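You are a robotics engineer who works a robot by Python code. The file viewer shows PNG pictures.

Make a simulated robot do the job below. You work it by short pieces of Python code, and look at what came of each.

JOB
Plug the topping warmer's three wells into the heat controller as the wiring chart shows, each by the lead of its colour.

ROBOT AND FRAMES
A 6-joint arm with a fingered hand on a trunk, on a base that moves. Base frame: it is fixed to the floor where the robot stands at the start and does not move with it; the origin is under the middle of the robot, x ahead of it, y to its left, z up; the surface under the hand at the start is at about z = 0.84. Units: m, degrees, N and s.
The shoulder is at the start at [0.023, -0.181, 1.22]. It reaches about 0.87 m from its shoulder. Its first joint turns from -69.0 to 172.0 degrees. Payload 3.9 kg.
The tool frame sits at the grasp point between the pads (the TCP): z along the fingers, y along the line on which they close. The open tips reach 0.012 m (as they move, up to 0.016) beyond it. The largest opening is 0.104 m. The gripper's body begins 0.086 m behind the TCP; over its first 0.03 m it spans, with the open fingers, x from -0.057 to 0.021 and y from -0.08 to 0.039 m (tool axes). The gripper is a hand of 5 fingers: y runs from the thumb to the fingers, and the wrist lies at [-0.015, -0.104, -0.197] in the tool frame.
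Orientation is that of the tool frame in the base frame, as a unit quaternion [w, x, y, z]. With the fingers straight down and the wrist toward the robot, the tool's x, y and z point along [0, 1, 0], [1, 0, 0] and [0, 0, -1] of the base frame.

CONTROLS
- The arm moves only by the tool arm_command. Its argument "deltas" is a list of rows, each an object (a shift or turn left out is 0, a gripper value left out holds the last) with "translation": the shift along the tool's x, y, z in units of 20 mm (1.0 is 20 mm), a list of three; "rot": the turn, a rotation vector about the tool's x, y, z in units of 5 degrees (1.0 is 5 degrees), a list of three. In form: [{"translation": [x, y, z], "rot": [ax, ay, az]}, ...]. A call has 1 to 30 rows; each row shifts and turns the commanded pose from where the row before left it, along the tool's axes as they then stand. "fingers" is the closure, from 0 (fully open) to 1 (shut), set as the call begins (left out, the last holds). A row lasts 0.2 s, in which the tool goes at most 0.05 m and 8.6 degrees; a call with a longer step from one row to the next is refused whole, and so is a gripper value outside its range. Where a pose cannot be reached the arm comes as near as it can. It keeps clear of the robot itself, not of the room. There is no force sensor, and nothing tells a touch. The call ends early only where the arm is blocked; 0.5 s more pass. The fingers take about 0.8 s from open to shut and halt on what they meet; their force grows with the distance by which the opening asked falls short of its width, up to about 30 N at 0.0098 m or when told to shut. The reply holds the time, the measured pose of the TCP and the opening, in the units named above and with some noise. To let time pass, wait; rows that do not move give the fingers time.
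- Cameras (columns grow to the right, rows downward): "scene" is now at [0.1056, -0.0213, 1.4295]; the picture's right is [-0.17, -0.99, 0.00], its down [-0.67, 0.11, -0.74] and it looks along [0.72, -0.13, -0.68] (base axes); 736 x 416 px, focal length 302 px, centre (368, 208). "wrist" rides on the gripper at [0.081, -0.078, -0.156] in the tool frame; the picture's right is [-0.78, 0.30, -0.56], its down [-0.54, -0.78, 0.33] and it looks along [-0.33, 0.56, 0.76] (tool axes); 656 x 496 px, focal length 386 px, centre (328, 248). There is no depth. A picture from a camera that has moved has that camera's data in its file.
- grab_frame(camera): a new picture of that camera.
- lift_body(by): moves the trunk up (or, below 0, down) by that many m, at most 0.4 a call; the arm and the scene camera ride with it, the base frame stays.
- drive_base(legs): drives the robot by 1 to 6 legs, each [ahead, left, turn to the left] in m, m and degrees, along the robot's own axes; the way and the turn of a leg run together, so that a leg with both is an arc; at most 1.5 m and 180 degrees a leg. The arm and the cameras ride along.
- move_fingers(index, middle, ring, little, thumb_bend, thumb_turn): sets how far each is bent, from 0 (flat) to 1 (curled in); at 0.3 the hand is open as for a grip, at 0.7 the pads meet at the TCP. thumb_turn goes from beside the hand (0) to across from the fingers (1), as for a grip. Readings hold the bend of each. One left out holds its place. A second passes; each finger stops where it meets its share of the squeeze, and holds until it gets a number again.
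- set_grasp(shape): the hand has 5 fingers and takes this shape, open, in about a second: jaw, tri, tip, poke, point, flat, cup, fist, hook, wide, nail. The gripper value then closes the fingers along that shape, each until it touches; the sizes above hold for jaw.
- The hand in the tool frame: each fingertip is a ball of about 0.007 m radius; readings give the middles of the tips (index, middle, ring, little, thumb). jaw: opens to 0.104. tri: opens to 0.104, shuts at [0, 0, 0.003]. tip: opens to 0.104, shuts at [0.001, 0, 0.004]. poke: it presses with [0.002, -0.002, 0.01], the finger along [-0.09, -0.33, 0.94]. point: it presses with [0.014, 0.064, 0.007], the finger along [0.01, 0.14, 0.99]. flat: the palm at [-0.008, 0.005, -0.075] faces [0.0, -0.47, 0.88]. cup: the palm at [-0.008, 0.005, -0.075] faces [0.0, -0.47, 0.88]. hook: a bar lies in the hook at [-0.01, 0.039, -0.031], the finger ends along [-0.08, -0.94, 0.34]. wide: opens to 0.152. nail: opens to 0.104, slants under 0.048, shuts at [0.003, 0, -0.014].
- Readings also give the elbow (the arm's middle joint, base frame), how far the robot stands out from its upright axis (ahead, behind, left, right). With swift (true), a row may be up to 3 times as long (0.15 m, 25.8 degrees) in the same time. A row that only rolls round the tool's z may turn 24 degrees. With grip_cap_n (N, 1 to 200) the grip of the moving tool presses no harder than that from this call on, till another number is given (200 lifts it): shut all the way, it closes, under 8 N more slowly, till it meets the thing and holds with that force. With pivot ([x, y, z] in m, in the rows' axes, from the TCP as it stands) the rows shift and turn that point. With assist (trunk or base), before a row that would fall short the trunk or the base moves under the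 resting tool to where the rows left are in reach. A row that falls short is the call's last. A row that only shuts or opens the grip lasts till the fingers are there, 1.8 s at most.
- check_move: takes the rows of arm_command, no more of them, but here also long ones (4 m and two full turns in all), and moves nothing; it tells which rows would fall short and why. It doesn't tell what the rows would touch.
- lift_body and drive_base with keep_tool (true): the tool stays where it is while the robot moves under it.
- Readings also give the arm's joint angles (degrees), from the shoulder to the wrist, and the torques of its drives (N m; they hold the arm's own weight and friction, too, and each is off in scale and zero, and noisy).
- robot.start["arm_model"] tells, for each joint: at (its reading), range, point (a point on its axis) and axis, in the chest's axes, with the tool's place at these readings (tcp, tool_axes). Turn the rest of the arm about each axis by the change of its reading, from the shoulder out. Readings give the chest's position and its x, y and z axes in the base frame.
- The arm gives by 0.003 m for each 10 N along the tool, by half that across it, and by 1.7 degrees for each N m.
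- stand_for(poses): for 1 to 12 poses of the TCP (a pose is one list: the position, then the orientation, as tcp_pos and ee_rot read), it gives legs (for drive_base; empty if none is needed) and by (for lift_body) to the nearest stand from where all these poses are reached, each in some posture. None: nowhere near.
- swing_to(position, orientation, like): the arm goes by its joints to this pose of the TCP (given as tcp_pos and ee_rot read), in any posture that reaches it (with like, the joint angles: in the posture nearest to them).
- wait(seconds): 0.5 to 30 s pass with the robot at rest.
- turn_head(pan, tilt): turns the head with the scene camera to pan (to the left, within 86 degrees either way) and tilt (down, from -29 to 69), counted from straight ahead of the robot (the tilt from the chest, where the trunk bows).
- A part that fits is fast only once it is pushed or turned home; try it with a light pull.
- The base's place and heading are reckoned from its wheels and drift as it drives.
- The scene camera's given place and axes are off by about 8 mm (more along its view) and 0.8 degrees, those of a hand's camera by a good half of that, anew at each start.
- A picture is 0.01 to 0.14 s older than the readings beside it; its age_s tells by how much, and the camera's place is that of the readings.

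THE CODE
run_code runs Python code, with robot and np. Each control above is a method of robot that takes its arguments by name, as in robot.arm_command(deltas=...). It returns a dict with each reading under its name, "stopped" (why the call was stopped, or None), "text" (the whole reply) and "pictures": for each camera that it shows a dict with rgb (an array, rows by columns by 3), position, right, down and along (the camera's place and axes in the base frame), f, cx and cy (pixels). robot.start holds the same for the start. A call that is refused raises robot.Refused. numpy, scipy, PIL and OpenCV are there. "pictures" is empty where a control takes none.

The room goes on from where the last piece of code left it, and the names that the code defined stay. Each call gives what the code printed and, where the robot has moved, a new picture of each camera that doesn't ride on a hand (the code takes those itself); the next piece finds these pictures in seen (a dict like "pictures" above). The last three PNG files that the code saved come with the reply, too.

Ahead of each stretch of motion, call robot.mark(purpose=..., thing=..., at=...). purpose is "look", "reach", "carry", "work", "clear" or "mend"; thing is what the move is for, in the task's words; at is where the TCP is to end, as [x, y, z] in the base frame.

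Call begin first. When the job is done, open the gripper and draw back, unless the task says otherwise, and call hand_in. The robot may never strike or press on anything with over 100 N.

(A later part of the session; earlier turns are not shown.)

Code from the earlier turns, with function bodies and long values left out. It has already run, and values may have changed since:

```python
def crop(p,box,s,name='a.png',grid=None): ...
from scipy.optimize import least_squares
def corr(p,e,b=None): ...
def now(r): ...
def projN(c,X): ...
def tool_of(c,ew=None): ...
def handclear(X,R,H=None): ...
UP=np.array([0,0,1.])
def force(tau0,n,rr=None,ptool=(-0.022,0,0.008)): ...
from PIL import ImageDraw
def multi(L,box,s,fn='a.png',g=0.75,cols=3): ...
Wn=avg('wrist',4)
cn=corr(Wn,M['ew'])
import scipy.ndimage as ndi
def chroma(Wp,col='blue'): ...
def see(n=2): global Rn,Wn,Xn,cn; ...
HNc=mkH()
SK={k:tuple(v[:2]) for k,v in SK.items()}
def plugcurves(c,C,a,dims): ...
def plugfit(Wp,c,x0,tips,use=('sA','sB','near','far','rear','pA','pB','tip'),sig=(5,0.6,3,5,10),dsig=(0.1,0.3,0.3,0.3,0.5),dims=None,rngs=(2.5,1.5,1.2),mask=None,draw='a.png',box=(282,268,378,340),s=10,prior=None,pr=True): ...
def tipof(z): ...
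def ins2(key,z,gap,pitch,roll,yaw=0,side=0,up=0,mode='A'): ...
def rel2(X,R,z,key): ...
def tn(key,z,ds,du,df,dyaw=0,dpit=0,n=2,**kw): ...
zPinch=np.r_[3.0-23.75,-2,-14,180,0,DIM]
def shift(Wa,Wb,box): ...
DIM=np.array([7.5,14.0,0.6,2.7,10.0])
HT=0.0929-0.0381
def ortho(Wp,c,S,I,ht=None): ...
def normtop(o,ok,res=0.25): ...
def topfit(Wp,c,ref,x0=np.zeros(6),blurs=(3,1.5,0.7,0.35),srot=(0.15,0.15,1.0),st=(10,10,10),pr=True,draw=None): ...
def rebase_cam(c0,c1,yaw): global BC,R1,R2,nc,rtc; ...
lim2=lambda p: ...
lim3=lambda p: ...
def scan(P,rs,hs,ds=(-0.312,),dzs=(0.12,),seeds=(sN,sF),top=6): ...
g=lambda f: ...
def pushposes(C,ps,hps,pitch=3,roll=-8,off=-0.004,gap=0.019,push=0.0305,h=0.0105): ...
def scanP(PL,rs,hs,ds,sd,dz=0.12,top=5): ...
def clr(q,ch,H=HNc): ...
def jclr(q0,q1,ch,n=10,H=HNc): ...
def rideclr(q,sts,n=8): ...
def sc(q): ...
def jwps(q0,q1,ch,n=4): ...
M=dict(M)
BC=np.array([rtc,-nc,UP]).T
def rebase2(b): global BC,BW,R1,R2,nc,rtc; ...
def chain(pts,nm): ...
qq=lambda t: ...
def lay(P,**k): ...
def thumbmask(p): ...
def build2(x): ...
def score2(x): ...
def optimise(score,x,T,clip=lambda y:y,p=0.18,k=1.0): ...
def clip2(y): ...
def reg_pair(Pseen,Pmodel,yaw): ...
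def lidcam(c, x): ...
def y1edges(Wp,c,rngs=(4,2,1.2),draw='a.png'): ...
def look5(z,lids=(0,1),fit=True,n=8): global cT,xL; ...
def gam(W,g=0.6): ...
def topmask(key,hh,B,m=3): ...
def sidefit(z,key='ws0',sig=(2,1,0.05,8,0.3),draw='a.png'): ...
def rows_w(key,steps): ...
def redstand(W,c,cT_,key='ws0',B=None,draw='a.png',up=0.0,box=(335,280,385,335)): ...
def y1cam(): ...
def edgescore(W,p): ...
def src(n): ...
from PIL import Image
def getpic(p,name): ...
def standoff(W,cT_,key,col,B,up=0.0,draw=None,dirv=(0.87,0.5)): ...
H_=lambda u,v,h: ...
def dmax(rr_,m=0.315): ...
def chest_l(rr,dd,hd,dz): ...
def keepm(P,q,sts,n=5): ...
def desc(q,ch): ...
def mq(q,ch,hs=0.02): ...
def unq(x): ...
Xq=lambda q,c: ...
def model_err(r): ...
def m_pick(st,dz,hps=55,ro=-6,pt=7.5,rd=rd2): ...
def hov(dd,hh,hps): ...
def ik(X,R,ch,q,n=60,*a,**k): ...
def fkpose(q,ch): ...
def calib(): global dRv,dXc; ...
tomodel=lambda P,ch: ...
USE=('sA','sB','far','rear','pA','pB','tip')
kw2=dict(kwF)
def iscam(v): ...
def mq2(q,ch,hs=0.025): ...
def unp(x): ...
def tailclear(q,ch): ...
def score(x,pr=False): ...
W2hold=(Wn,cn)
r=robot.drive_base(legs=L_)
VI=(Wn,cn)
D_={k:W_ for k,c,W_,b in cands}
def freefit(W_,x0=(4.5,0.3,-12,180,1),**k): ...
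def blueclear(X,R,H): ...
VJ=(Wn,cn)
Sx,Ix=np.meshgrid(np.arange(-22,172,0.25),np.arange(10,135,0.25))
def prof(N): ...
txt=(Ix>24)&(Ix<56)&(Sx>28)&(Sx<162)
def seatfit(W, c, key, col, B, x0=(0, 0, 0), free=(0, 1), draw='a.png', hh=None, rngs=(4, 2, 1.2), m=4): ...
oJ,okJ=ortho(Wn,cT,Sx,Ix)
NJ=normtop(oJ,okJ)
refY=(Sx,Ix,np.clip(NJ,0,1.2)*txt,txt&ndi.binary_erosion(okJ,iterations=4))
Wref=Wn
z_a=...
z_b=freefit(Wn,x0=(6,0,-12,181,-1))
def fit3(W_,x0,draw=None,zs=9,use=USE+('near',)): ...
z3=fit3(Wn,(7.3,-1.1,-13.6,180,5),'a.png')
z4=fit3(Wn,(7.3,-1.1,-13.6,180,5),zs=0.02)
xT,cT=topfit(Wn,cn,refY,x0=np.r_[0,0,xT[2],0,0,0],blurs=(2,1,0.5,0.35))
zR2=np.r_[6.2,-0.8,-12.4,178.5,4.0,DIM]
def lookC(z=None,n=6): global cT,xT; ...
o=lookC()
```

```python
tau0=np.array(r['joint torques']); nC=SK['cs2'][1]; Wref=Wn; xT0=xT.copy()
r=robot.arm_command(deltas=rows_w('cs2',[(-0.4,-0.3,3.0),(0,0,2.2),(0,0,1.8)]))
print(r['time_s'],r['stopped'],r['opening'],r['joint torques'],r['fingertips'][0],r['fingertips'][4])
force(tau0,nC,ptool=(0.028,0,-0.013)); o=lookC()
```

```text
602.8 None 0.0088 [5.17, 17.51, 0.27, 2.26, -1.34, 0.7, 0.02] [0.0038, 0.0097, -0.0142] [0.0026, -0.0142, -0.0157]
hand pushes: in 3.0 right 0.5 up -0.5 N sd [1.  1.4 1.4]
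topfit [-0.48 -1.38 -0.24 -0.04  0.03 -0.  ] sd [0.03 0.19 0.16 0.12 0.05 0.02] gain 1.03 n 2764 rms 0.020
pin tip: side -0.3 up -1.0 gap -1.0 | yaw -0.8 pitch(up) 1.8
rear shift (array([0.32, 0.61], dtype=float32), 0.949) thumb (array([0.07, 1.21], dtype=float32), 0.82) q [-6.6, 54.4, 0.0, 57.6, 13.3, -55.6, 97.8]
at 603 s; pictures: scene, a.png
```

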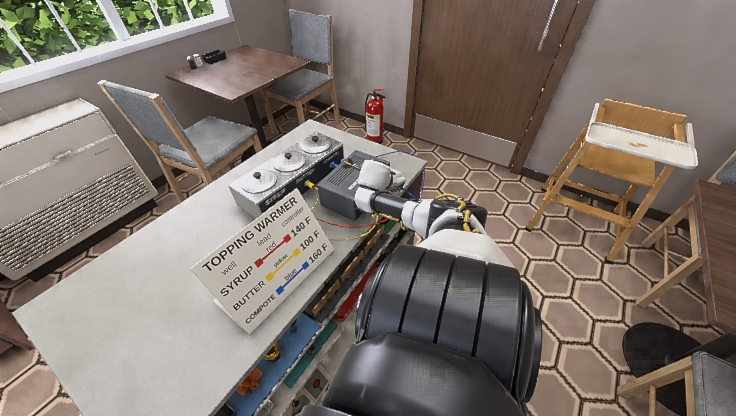

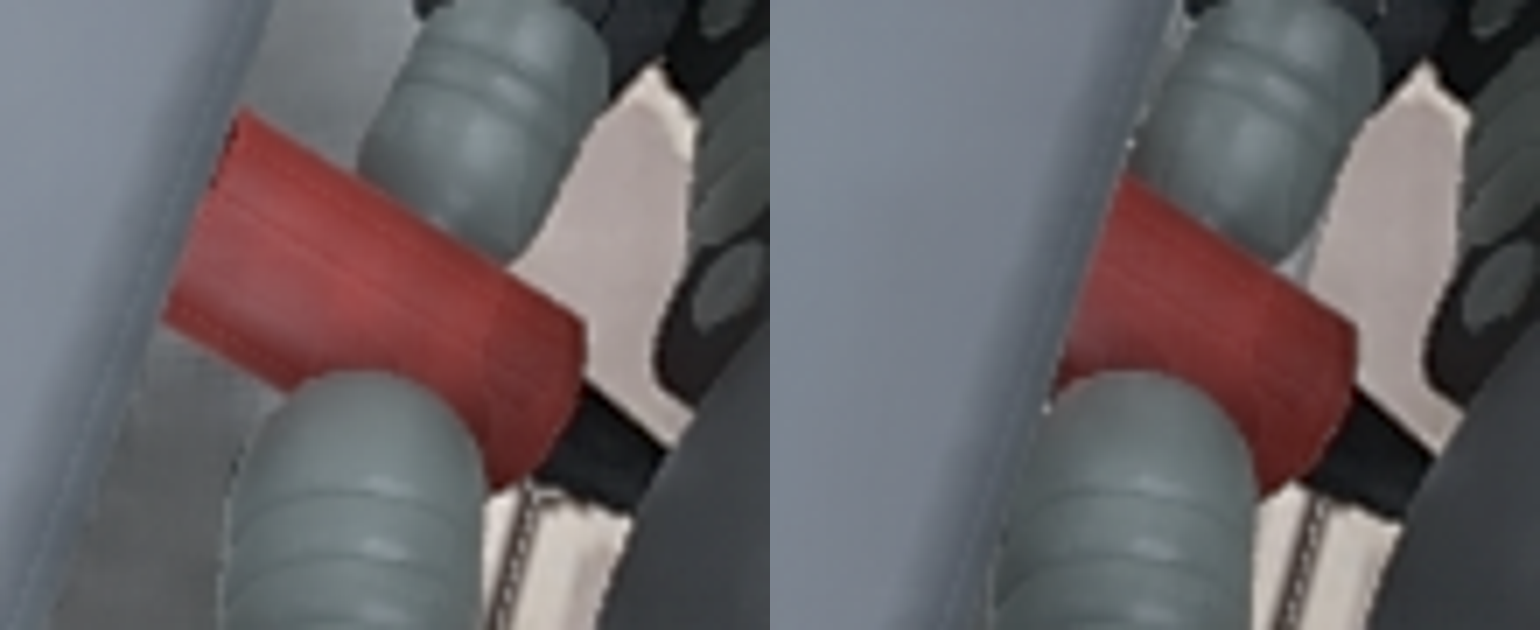

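```python
for nm,W_,c_ in (('J',VJ[0],None),('now',Wn,cT)):
    if c_ is None: c_=topfit(W_,VJ[1],refY,x0=np.r_[0,0,-0.9,0,0,0],blurs=(2,1,0.5,0.35),pr=False)[1]
    print(nm,end=' '); seatfit(W_,c_,'cs3','blue',BC,x0=(0,0,-1),free=(2,1),draw='b.png')
def redC(draw='a.png'):
    z1=plugfit(Wn,cn,zR2[:5],r['fingertips'],use=('sA','sB','rear'),sig=(2,1,0.05,8,0.3),mask=topmask('cs2',HT,BC,4),draw=draw,dims=np.r_[7.25,14.1,DIM[2:]],dsig=[.005]*5,rngs=(4,2,1.5,1.2),box=(278,262,374,338)); z1[5:]=DIM
    print('fit  ',end=' '); rel2(*tool_of(cT),z1,'cs2'); return z1
redC()
z1=plugfit(VJ[0],VJ[1],zR2[:5],r['fingertips'],use=('sA','sB','rear'),sig=(2,1,0.05,8,0.3),draw=None,dims=np.r_[7.25,14.1,DIM[2:]],dsig=[.005]*5,rngs=(4,2,1.5,1.2))
```

```text
J cs3 seated plug side 0.00 in -0.25 up -1.07 yaw -0.7 [('sA', 16), ('sB', 14), ('rear', 19)] rms 0.21
now cs3 seated plug side 0.00 in 1.24 up -1.30 yaw 0.0 [('sA', 4), ('sB', 0), ('rear', 11)] rms 0.37
x [  6.7   -0.65 -12.4  178.57   3.96] dims [ 7.25 14.1   0.6   2.7  10.  ] sd [0.08 0.13 0.05 0.95 0.3 ] rms 0.22 tip [ 30.7  -0.1 -10.7]
fit   pin tip: side -0.2 up -0.9 gap -1.5 | yaw -0.8 pitch(up) 1.8
x [  6.91  -0.54 -12.4  178.99   3.99] dims [ 7.25 14.1   0.6   2.7  10.  ] sd [0.07 0.05 0.05 0.33 0.3 ] rms 0.17 tip [ 30.9  -0.1 -10.7]
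at 603 s; pictures: b.png, a.png
```

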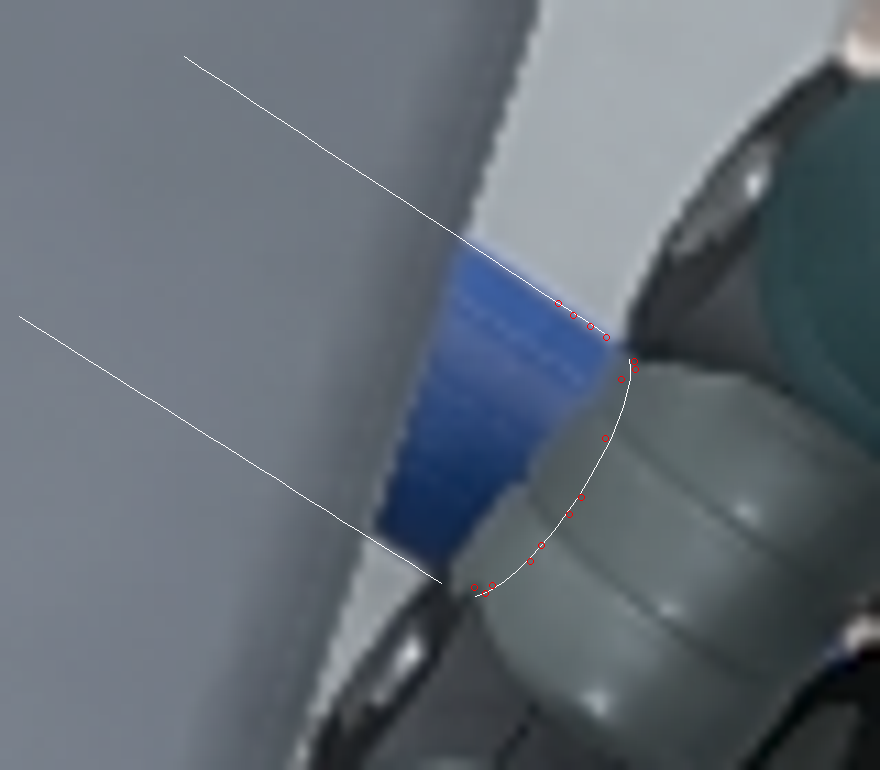

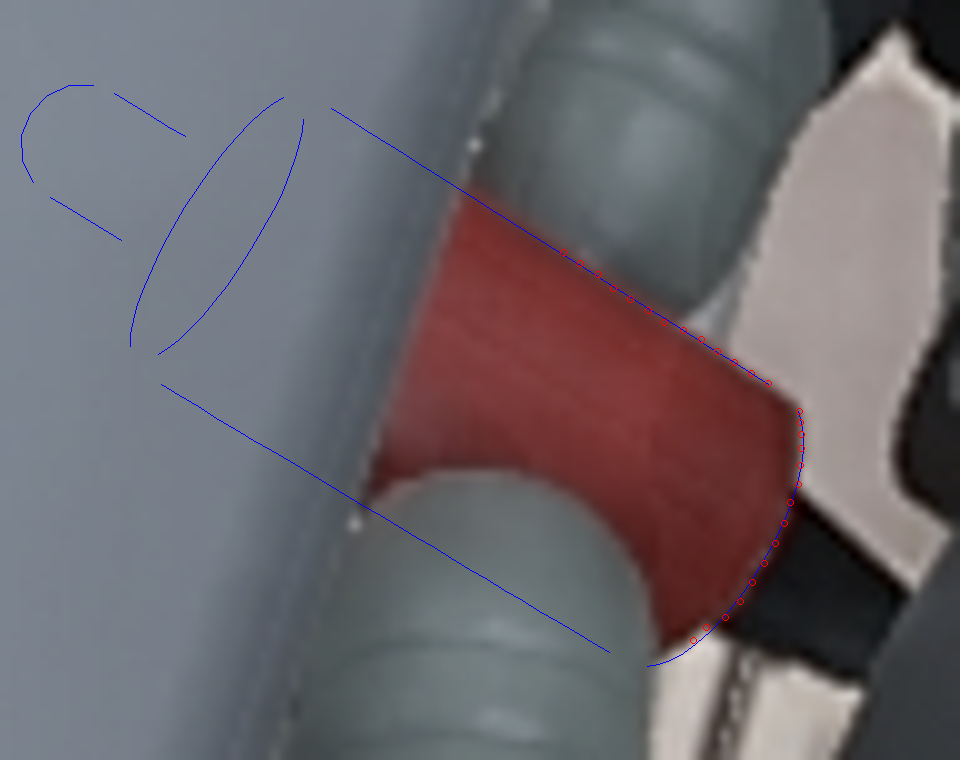

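```python
r=robot.arm_command(deltas=rows_w('cs2',[(0,0,1.8),(0,0,1.7)]))
print(r['time_s'],r['stopped'],r['opening'],r['joint torques'],r['fingertips'][0],r['fingertips'][4])
force(tau0,nC,ptool=(0.028,0,-0.013)); o=lookC(); z1=redC('b.png')
```

```text
603.6 None 0.0087 [6.29, 17.27, 0.1, 3.01, -1.35, 1.1, 0.05] [0.0038, 0.0097, -0.0142] [0.0019, -0.0134, -0.0156]
hand pushes: in 4.9 right 0.2 up -0.7 N sd [1.  1.4 1.4]
topfit [ 1.51 -0.49  0.25 -0.02  0.06 -0.06] sd [0.03 0.18 0.16 0.12 0.05 0.02] gain 0.99 n 2764 rms 0.016
pin tip: side 0.2 up -1.4 gap -3.0 | yaw -0.8 pitch(up) 1.8
rear shift (array([1.56, 1.35], dtype=float32), 0.954) thumb (array([3.53, 1.99], dtype=float32), 0.813) q [-5.5, 54.0, 0.0, 56.8, 12.8, -55.6, 97.2]
x [  5.94  -0.78 -12.4  179.19   3.96] dims [ 7.25 14.1   0.6   2.7  10.  ] sd [0.08 0.18 0.05 1.19 0.3 ] rms 0.21 tip [ 30.   -0.4 -10.7]
fit   pin tip: side -0.0 up -1.5 gap -2.7 | yaw -0.1 pitch(up) 1.8
at 604 s; pictures: scene, a.png, b.png
```

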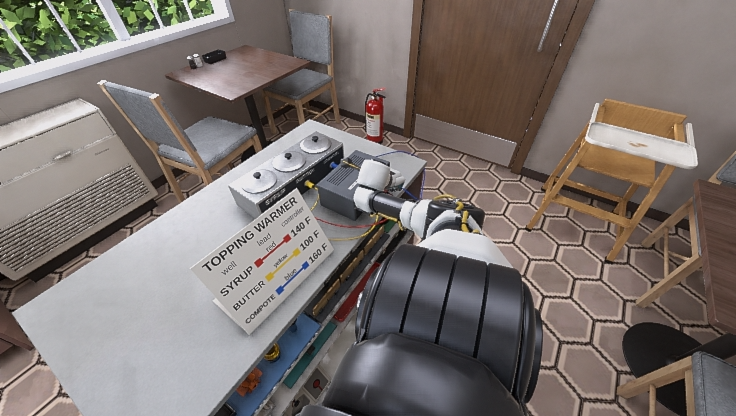

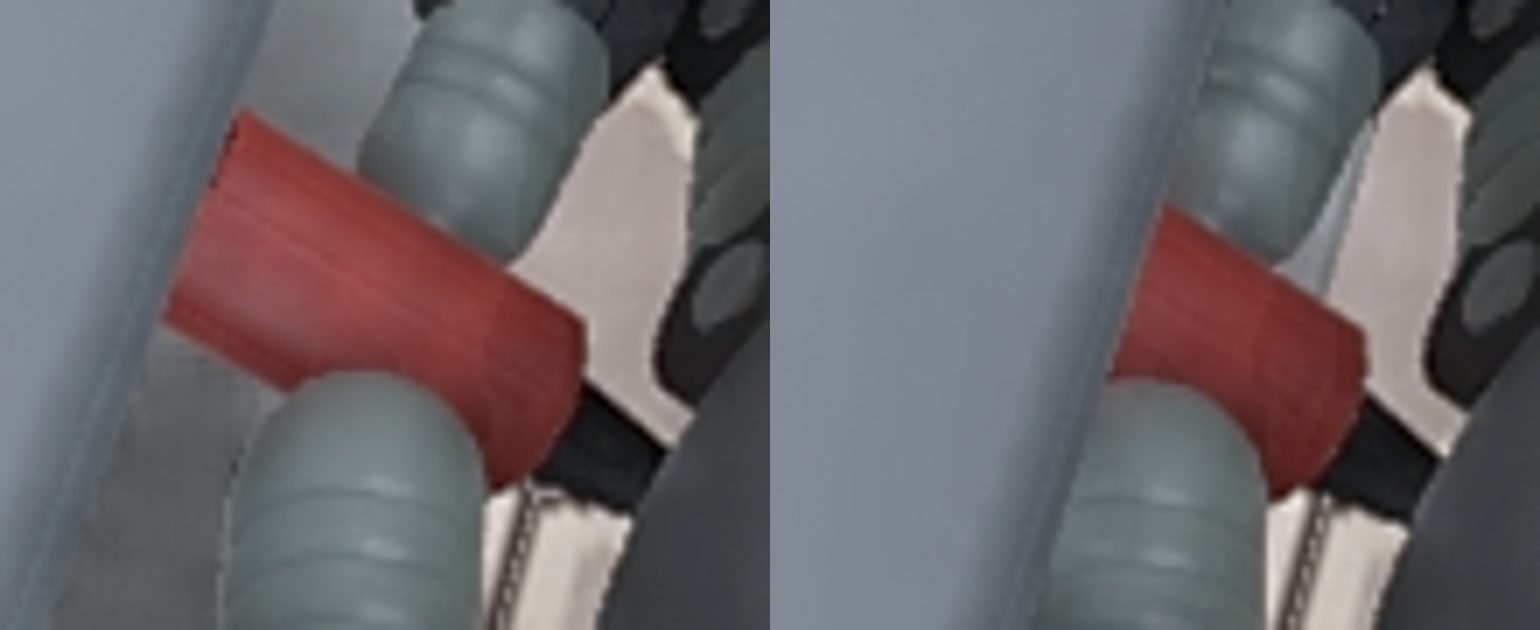

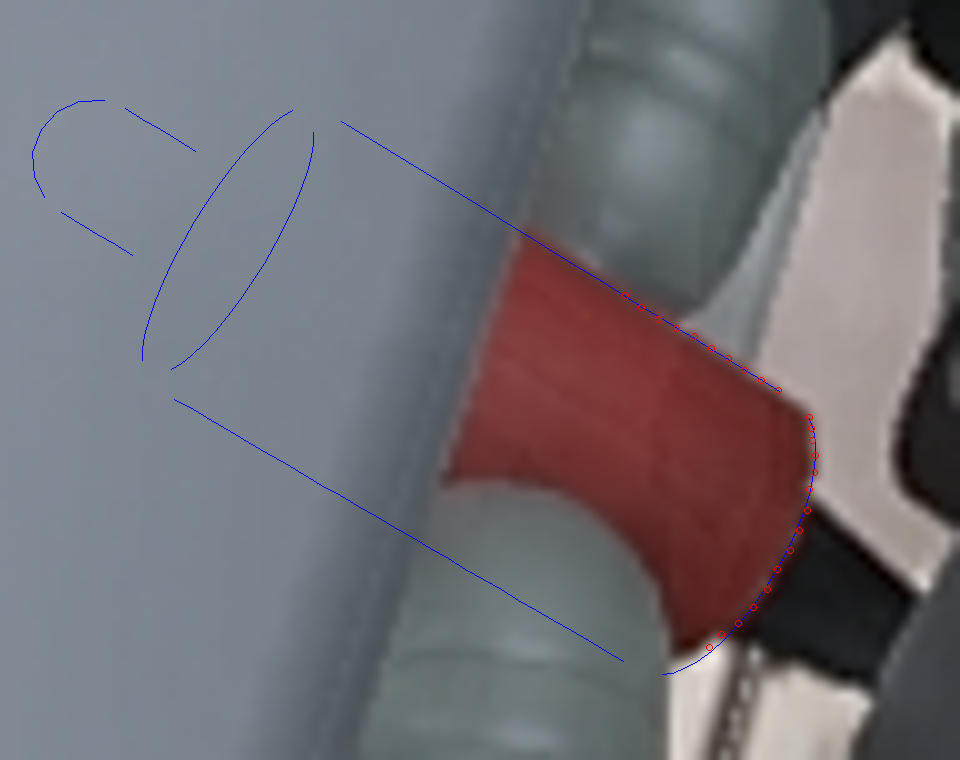

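```python
r=robot.arm_command(deltas=rows_w('cs2',[(0,0.2,2),(0,0.2,2),(0,0,2),(0,0,2)]))
print(r['time_s'],r['stopped'],r['opening'],r['joint torques'],r['fingertips'][0],r['fingertips'][4])
force(tau0,nC,ptool=(0.028,0,-0.013)); o=lookC(); z1=redC('b.png')
```

```text
604.7 None 0.0087 [8.29, 17.75, 0.21, 4.44, -1.47, 2.2, 0.15] [0.0038, 0.0097, -0.0142] [0.0006, -0.0138, -0.0157]
hand pushes: in 10.6 right 1.7 up -2.1 N sd [1.  1.4 1.4]
topfit [-0.18 -0.83  0.39 -0.05 -0.01 -0.19] sd [0.03 0.19 0.16 0.13 0.05 0.02] gain 1.01 n 2764 rms 0.020
pin tip: side 0.9 up -1.1 gap -6.6 | yaw -1.0 pitch(up) 1.7
rear shift (array([4.19, 2.27], dtype=float32), 0.936) thumb fail q [-2.8, 53.1, 0.0, 54.7, 11.9, -55.6, 95.5]
x [  4.37  -0.79 -12.4  181.21   3.95] dims [ 7.25 14.1   0.6   2.7  10.  ] sd [0.09 0.27 0.05 1.63 0.3 ] rms 0.25 tip [ 28.4  -1.3 -10.7]
fit   pin tip: side -0.2 up -1.3 gap -4.8 | yaw 1.7 pitch(up) 1.5
at 605 s; pictures: scene, a.png, b.png
```

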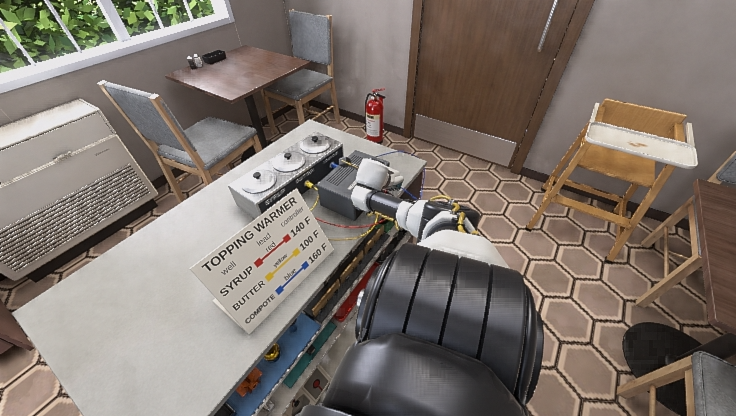

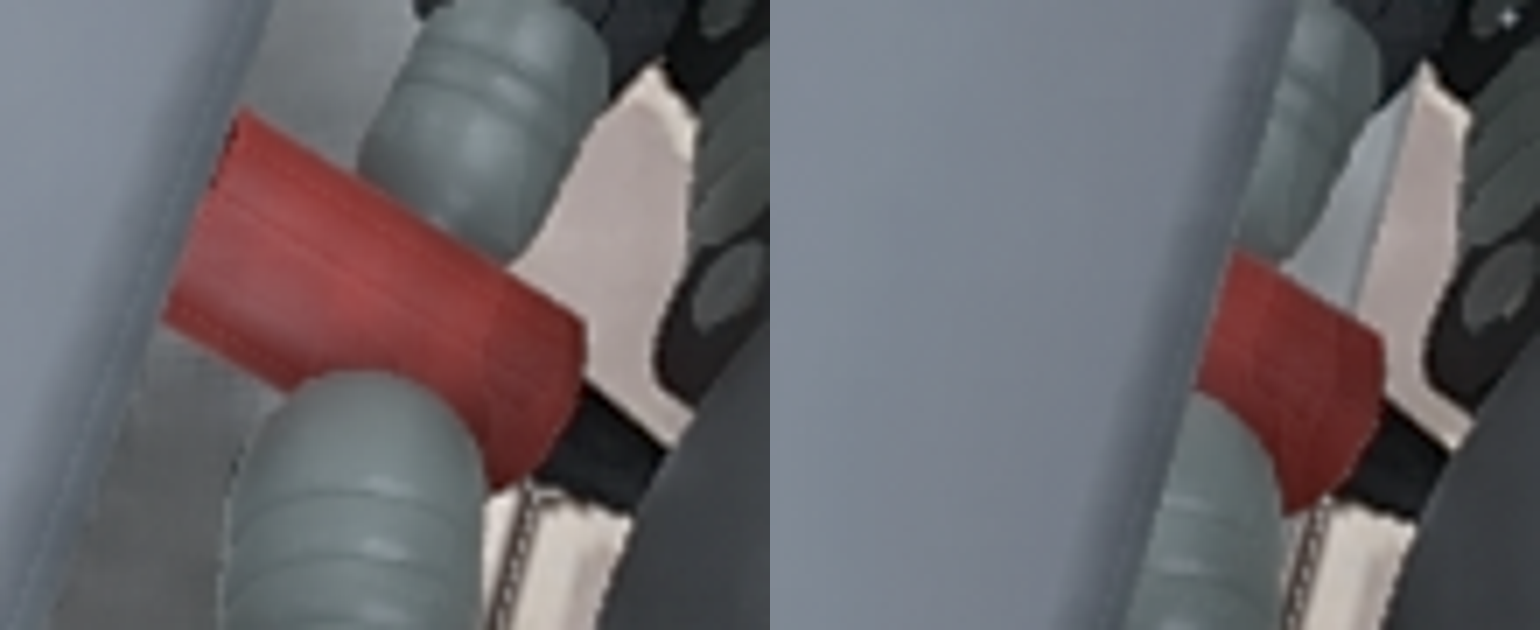

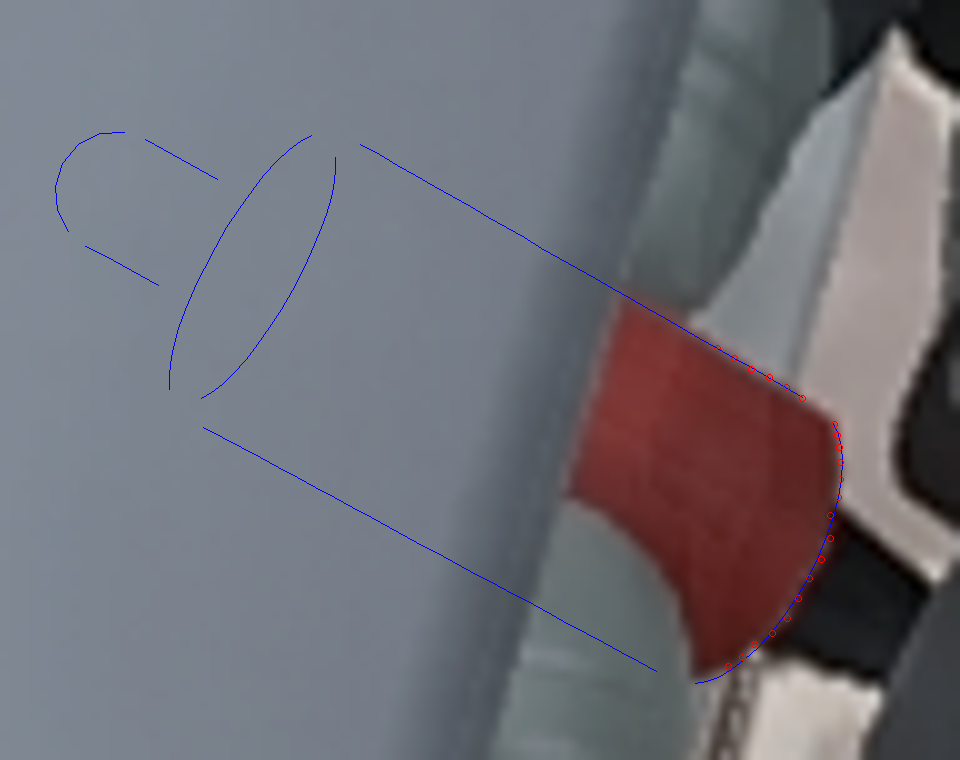

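```python
print(zPinch[:5],tipof(zPinch)*1000)
tn('cs2',zPinch,0,0.2,4.0,dpit=1.5,n=3)
force(tau0,nC,ptool=(0.028,0,-0.013)); o=lookC(); z1=redC('b.png')
```

```text
[-20.75  -2.   -14.   180.     0.  ] [  2.9958  -2.     -14.    ]
605.5 None 0.0091 [7.69, 17.17, 0.19, 4.57, -1.15, 2.13, 0.17] [0.0038, 0.0097, -0.0142] [0.0018, -0.0129, -0.0158] []
hand pushes: in 11.0 right 1.6 up -3.7 N sd [1.  1.5 1.4]
topfit [ 0.7  -1.27  0.56 -0.08  0.15  0.18] sd [0.03 0.2  0.16 0.13 0.05 0.02] gain 1.02 n 2764 rms 0.021
pin tip: side 0.8 up -0.8 gap -14.0 | yaw -0.9 pitch(up) 2.9
rear shift (array([ 4.52, -3.06], dtype=float32), 0.458) thumb fail q [-1.8, 52.5, 0.0, 53.7, 10.7, -54.4, 96.3]
x [  6.2  -0.8 -12.4 178.5   4. ] dims [ 7.25 14.1   0.6   2.7  10.  ] sd [2.   1.   0.05 8.   0.3 ] rms nan tip [ 30.2  -0.2 -10.7]
fit   pin tip: side 0.8 up -0.8 gap -14.0 | yaw -0.9 pitch(up) 2.9
at 605 s; pictures: scene, a.png, b.png
```

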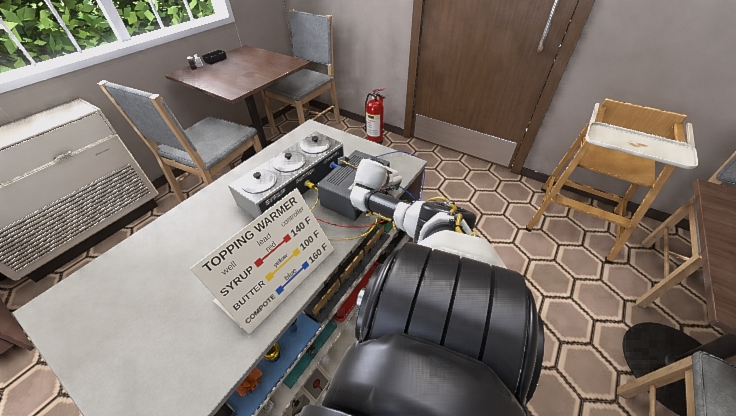

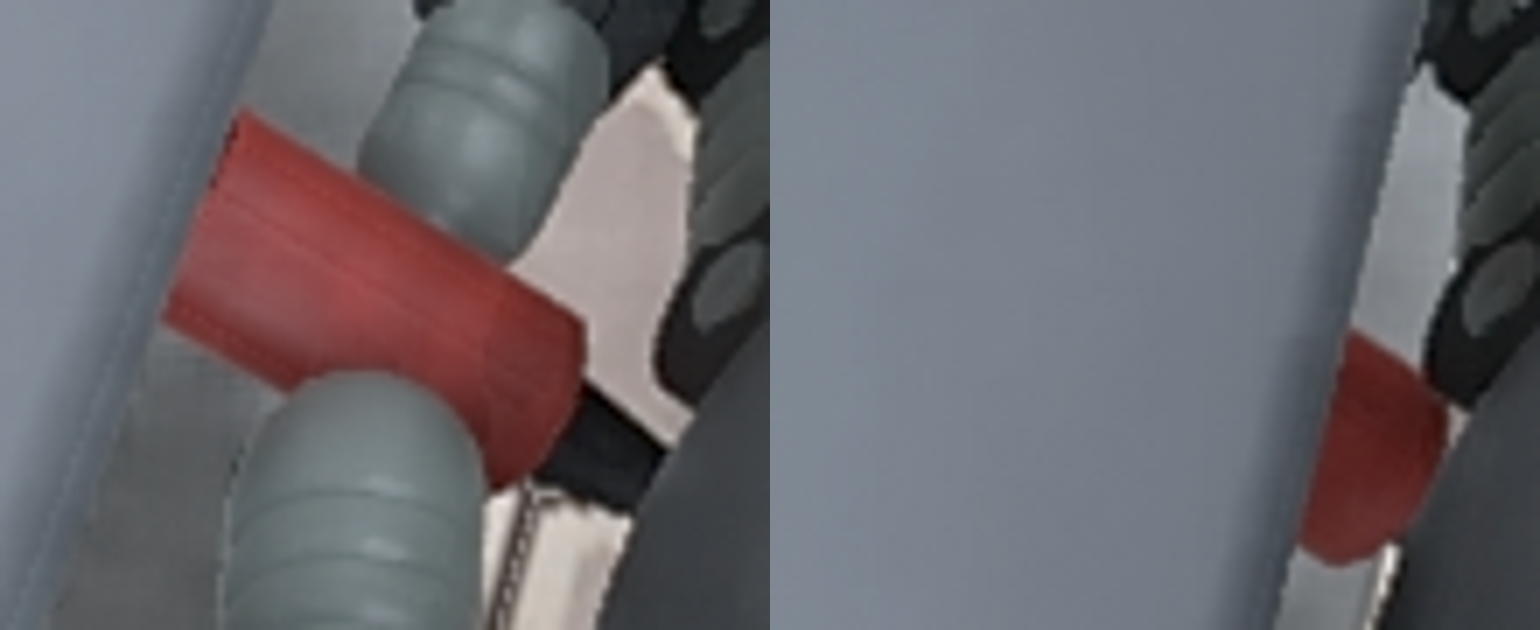

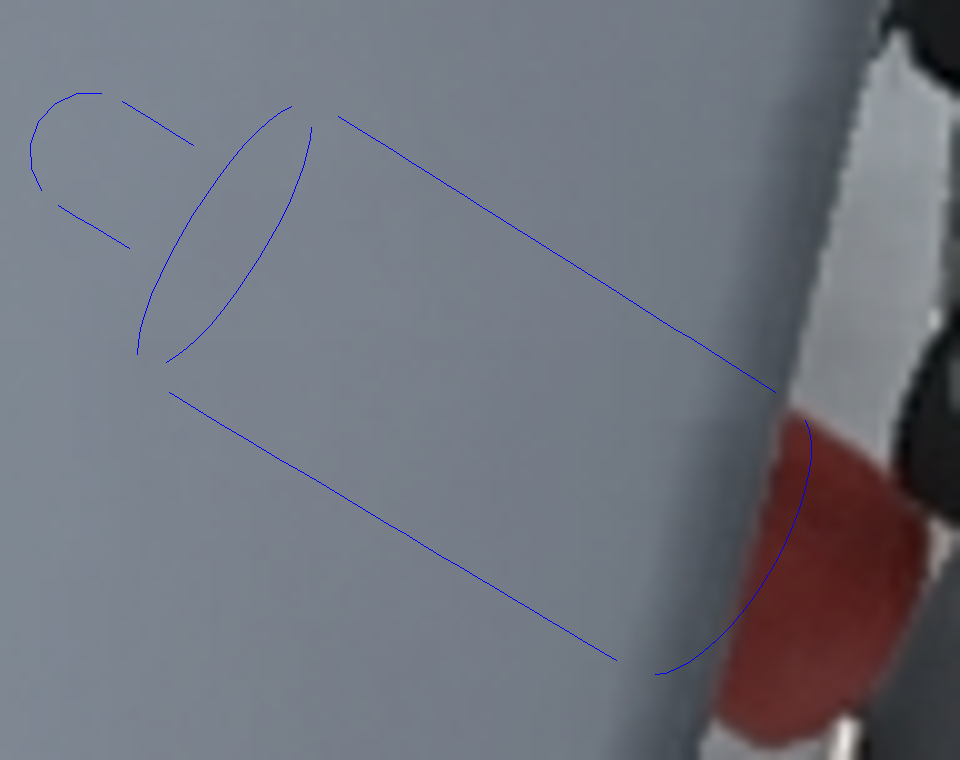

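```python
see(12); xT,cT=topfit(Wn,cn,refY,x0=xT,blurs=(1,0.5,0.35))
def standC(W,c,up=-1.1,draw='a.png',x0=None):
    S,n=SK['cs2']; ch=ndi.gaussian_filter(chroma(W,'red'),0.4); dm=np.r_[7.3,14,0.05,2.7,10]
    cv=lambda x:plugcurves(c,S+n*(0.014+x[0]/1000)+BC[:,0]*x[1]/1000+UP*up/1000,-n,dm); cur=lambda x:cv(x)['rear'][1:-1]
    inside=lambda x:ndi.map_coordinates(ch,(projN(c,cur(x+[-1.0,0]))-0.5).T[::-1],order=1).mean()-ndi.map_coordinates(ch,(projN(c,cur(x+[1.0,0]))-0.5).T[::-1],order=1).mean()
    x=np.array(max((np.array([g_,s_]) for g_ in np.arange(-2,11,0.25) for s_ in np.arange(-3,3.1,0.5)),key=inside)) if x0 is None else np.array(x0,float)
    for it in range(3):
        p=projN(c,cur(x)); t=np.gradient(p,axis=0); t/=np.linalg.norm(t,axis=1)[:,None]; n_=np.c_[-t[:,1],t[:,0]]; n_*=np.sign(n_@(projN(c,(S+n*0.04)[None])[0]-projN(c,(S+n*0.03)[None])[0]))[:,None]
        ss=np.arange(-3,3.01,0.0625); Q=[]; ok=[]
        for pi,ni in zip(p,n_):
            v=ndi.map_coordinates(ch,(pi+ss[:,None]*ni-0.5).T[::-1],order=1); hi,lo=v[:16].mean(),v[-16:].mean(); j=np.where(v<(hi+lo)/2)[0]
            ok.append(hi-lo>8 and len(j)>0); Q.append(pi+ss[j[0] if len(j) else 0]*ni)
        Q=np.array(Q); ok=np.array(ok); x=least_squares(lambda x:((projN(c,cur(x))-Q)*n_).sum(1)[ok]/0.4,x+1e-3,loss='soft_l1').x
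    print('red face stands off %.2f mm, rear side %.1f (n %d)'%(*x,ok.sum()))
    if draw:
        u=p.mean(0).astype(int); box=(u[0]-45,u[1]-35,u[0]+25,u[1]+30); s=13
        I_=Image.fromarray((255*(W['rgb']/255.)**0.55).astype(np.uint8)).crop(box).resize(((box[2]-box[0])*s,(box[3]-box[1])*s),Image.BICUBIC); d=ImageDraw.Draw(I_)
        for xx,cc in ((x,'cyan'),(np.array([0,0.]),'white')):
            for k in ('rear','sA','sB'): d.line([tuple(v) for v in (projN(c,cv(xx)[k])-np.array(box[:2]))*s],fill=cc)
        for a,b in (Q[ok]-np.array(box[:2]))*s: d.ellipse((a-3,b-3,a+3,b+3),outline='green')
        I_.save(draw)
    return x
xs=standC(Wn,cT)
Xt,Rt=tool_of(cT); print(handclear(Xt,Rt,HNc)); print('tips rel cs2',[(BC.T@(Xt+Rt@np.array(r['fingertips'][i])-SK['cs2'][0])*1000).round(1) for i in (0,4)])
crop(Wn,(0,0,656,496),2,'b.png')
```

```text
topfit [ 0.7  -1.27  0.57 -0.08  0.16  0.18] sd [0.03 0.2  0.16 0.13 0.05 0.02] gain 1.01 n 2764 rms 0.020
red face stands off 2.07 mm, rear side -0.9 (n 17)
{'camera': ('ctrl', 66), 'flange': ('ctrl', 42), 'index': ('ctrl', 4), 'little': ('ctrl', 50), 'middle': ('ctrl', 21), 'palm': ('ctrl', 12), 'ring': ('ctrl', 37), 'thumb': ('ctrl', 2)}
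tips rel cs2 [array([ 10.7, -12.5,   0.5]), array([-11.9, -14.8,  -0.5])]
at 605 s; pictures: a.png, b.png
```

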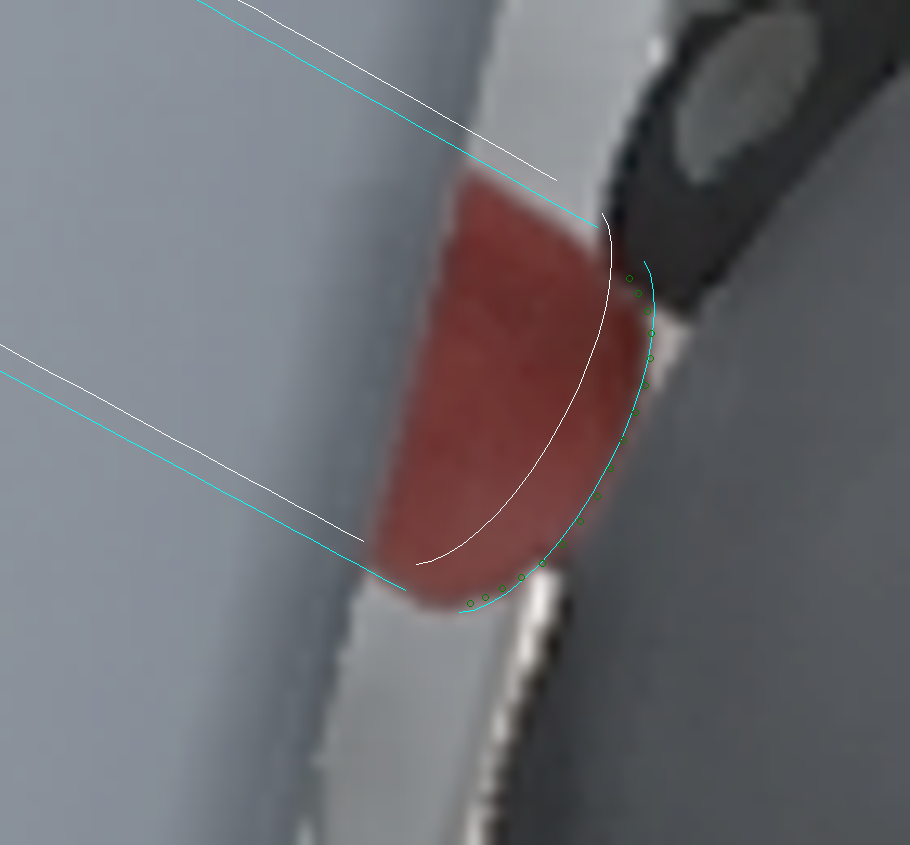

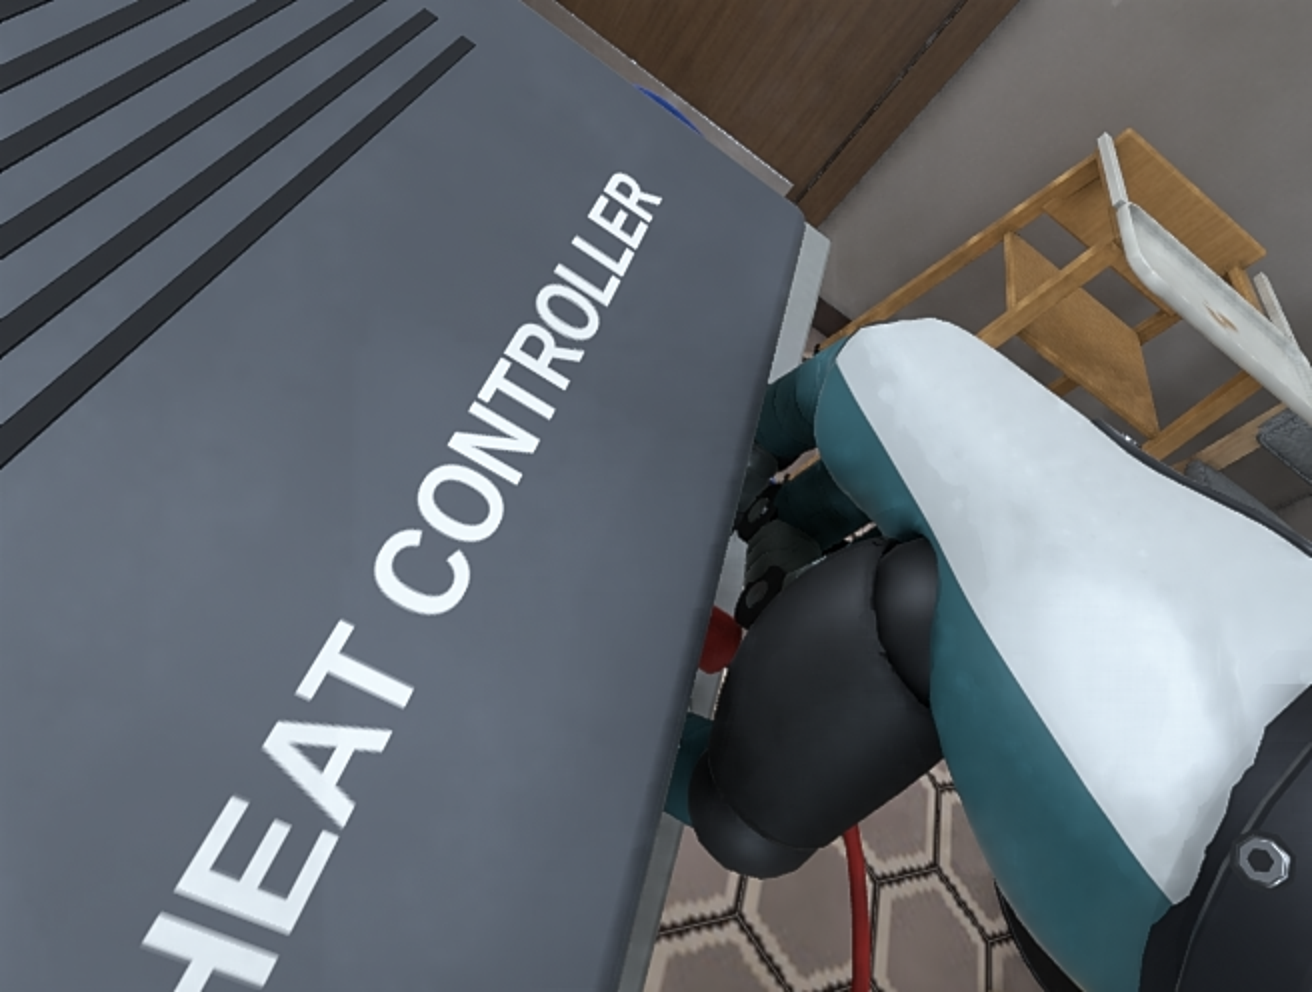

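```python
robot.mark(purpose='mend',thing='red plug in the 140 F socket (pinch slid forward)',at=list(map(float,now(r)[0]+nC*0.014)))
r=robot.arm_command(deltas=rows_w('cs2',[(-0.2,0.3,-2.2),(-0.2,0.3,-2.2),(0,0,-2.0)]))
print(r['time_s'],r['stopped'],r['opening'],r['joint torques'],r['fingertips'][0],r['fingertips'][4])
force(tau0,nC,ptool=(0.028,0,-0.013)); o=lookC(n=10); xs=standC(Wn,cT,draw='b.png')
Xt,Rt=tool_of(cT); print('tips rel cs2',[(BC.T@(Xt+Rt@np.array(r['fingertips'][i])-SK['cs2'][0])*1000).round(1) for i in (0,4)])
```

```text
606.3 None 0.0085 [4.42, 16.66, 0.11, 2.67, -0.9, 0.03, 0.0] [0.0038, 0.0097, -0.0142] [0.0033, -0.0129, -0.0157]
hand pushes: in -1.2 right -3.9 up 1.5 N sd [1.  1.4 1.4]
topfit [ 0.22  0.33 -1.07 -0.03  0.01 -0.08] sd [0.03 0.19 0.16 0.12 0.05 0.02] gain 1.00 n 2764 rms 0.018
pin tip: side -1.0 up 0.4 gap -12.6 | yaw -0.9 pitch(up) 3.3
rear shift (array([ 1.55, -5.2 ], dtype=float32), 0.566) thumb fail q [-4.8, 53.7, 0.0, 56.8, 11.9, -55.0, 98.3]
red face stands off 2.21 mm, rear side -2.3 (n 17)
tips rel cs2 [array([  8.9, -13.9,   1.7]), array([-13.8, -14.7,   0.7])]
at 606 s; pictures: scene, a.png, b.png
```

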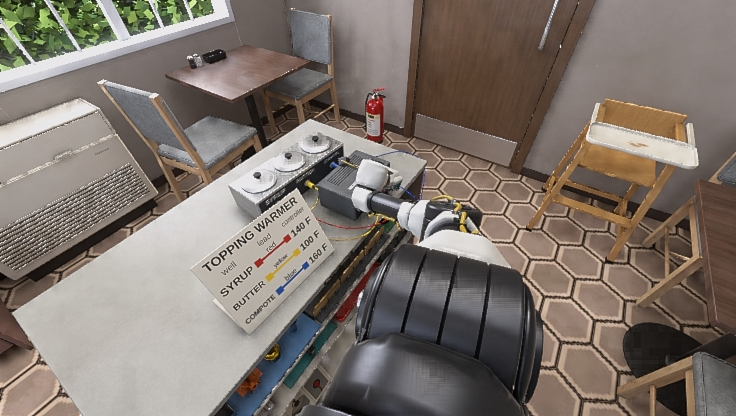

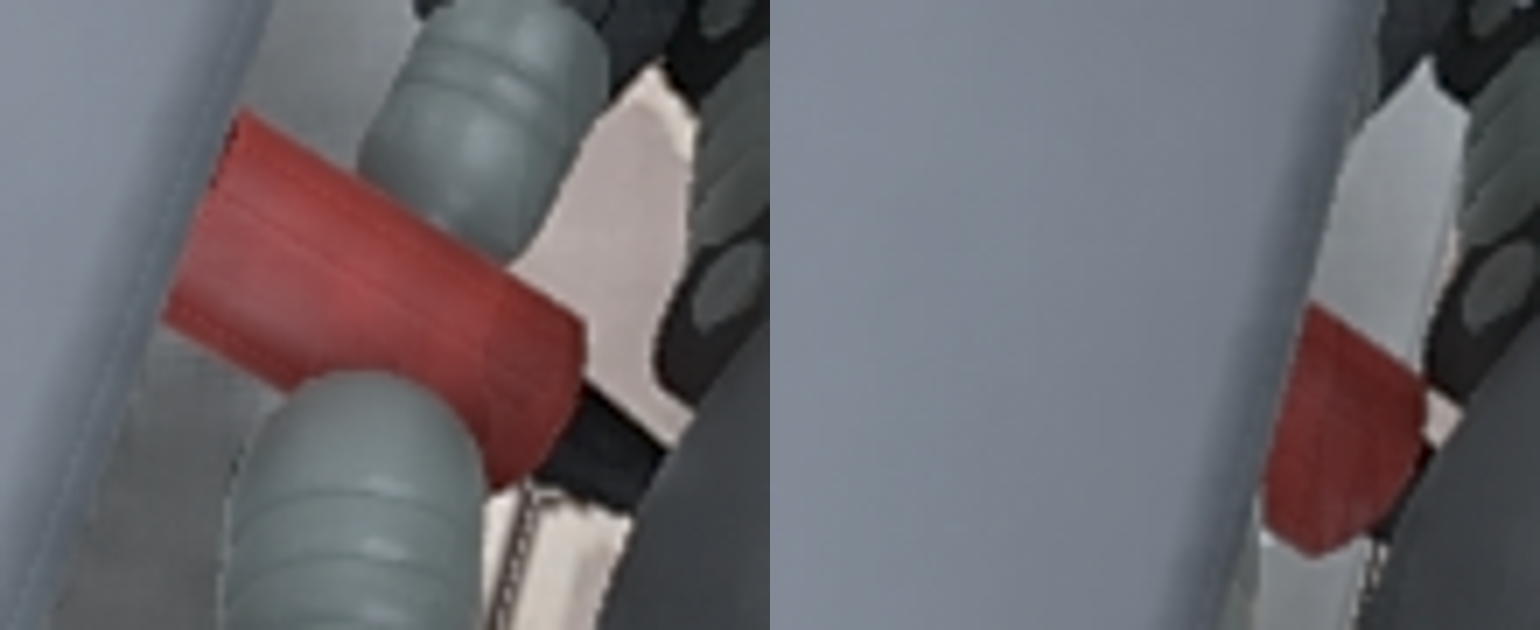

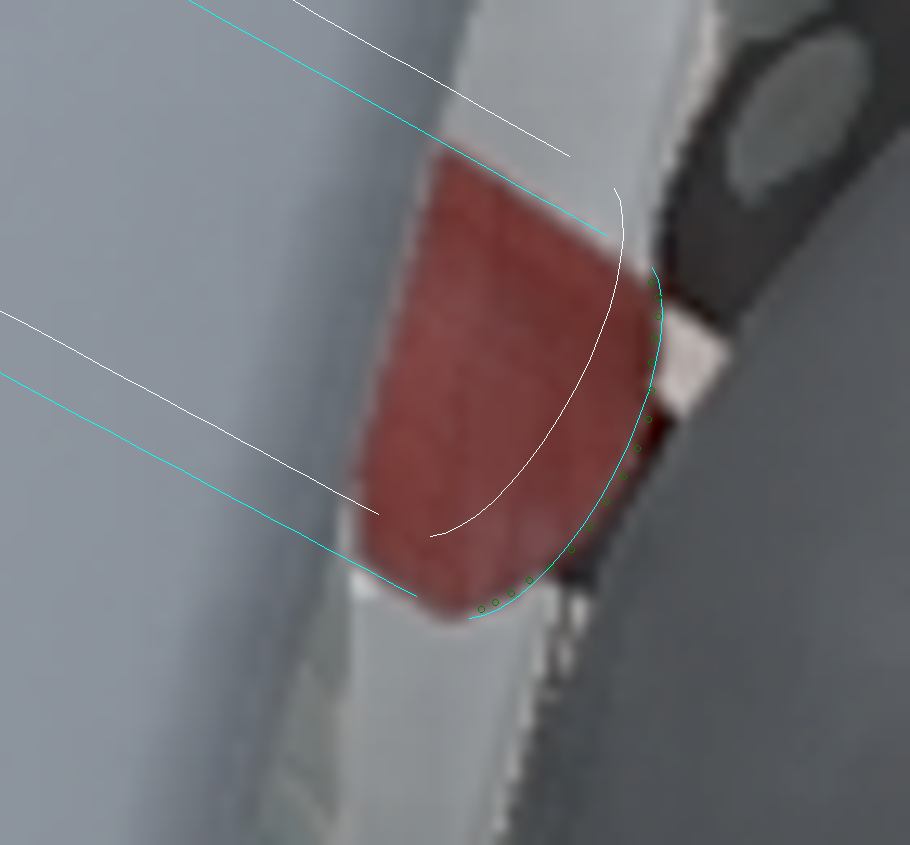

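```python
r=robot.arm_command(deltas=[{},{}]+rows_w('cs2',[(0.6,-0.3,-2.6),(0.6,-0.3,-2.6),(0.3,-0.2,-2.3)]),fingers=0.8)
print(r['time_s'],r['stopped'],r['opening'],r['joint torques'],r['fingertips'][0],r['fingertips'][4])
force(tau0,nC,ptool=(0.028,0,-0.013)); o=lookC(n=10); xs=standC(Wn,cT,draw='b.png')
Xt,Rt=tool_of(cT); print('tips rel cs2',[(BC.T@(Xt+Rt@np.array(r['fingertips'][i])-SK['cs2'][0])*1000).round(1) for i in (0,4)])
seatfit(Wn,cT,'cs2','red',BC,x0=(0,-xs[0],-1.1),free=(0,1),draw='c.png')
```

```text
608.2 None 0.0222 [3.73, 18.05, 0.24, 1.65, -1.15, 0.11, 0.03] [0.0018, 0.0181, -0.0145] [0.003, -0.0193, -0.0148]
hand pushes: in 0.2 right 0.1 up 0.1 N sd [1.  1.4 1.4]
topfit [ 0.09  0.02 -0.36 -0.07  0.02 -0.05] sd [0.03 0.2  0.16 0.13 0.05 0.02] gain 1.02 n 2764 rms 0.018
pin tip: side -0.4 up -0.4 gap -4.2 | yaw -1.0 pitch(up) 3.2
rear shift (array([-5.69, -1.4 ], dtype=float32), 0.816) thumb (array([-0.37, 17.94], dtype=float32), 0.587) q [-7.3, 54.5, 0.0, 58.1, 12.9, -54.6, 99.7]
red face stands off 2.26 mm, rear side -1.9 (n 17)
tips rel cs2 [array([ 17.8, -24.3,   1.7]), array([-19.4, -23.3,  -1.8])]
cs2 seated plug side -0.86 in -3.09 up -1.10 yaw -0.8 [('sA', 6), ('sB', 5), ('rear', 19)] rms 0.44
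at 608 s; pictures: scene, a.png, b.png, c.png
```

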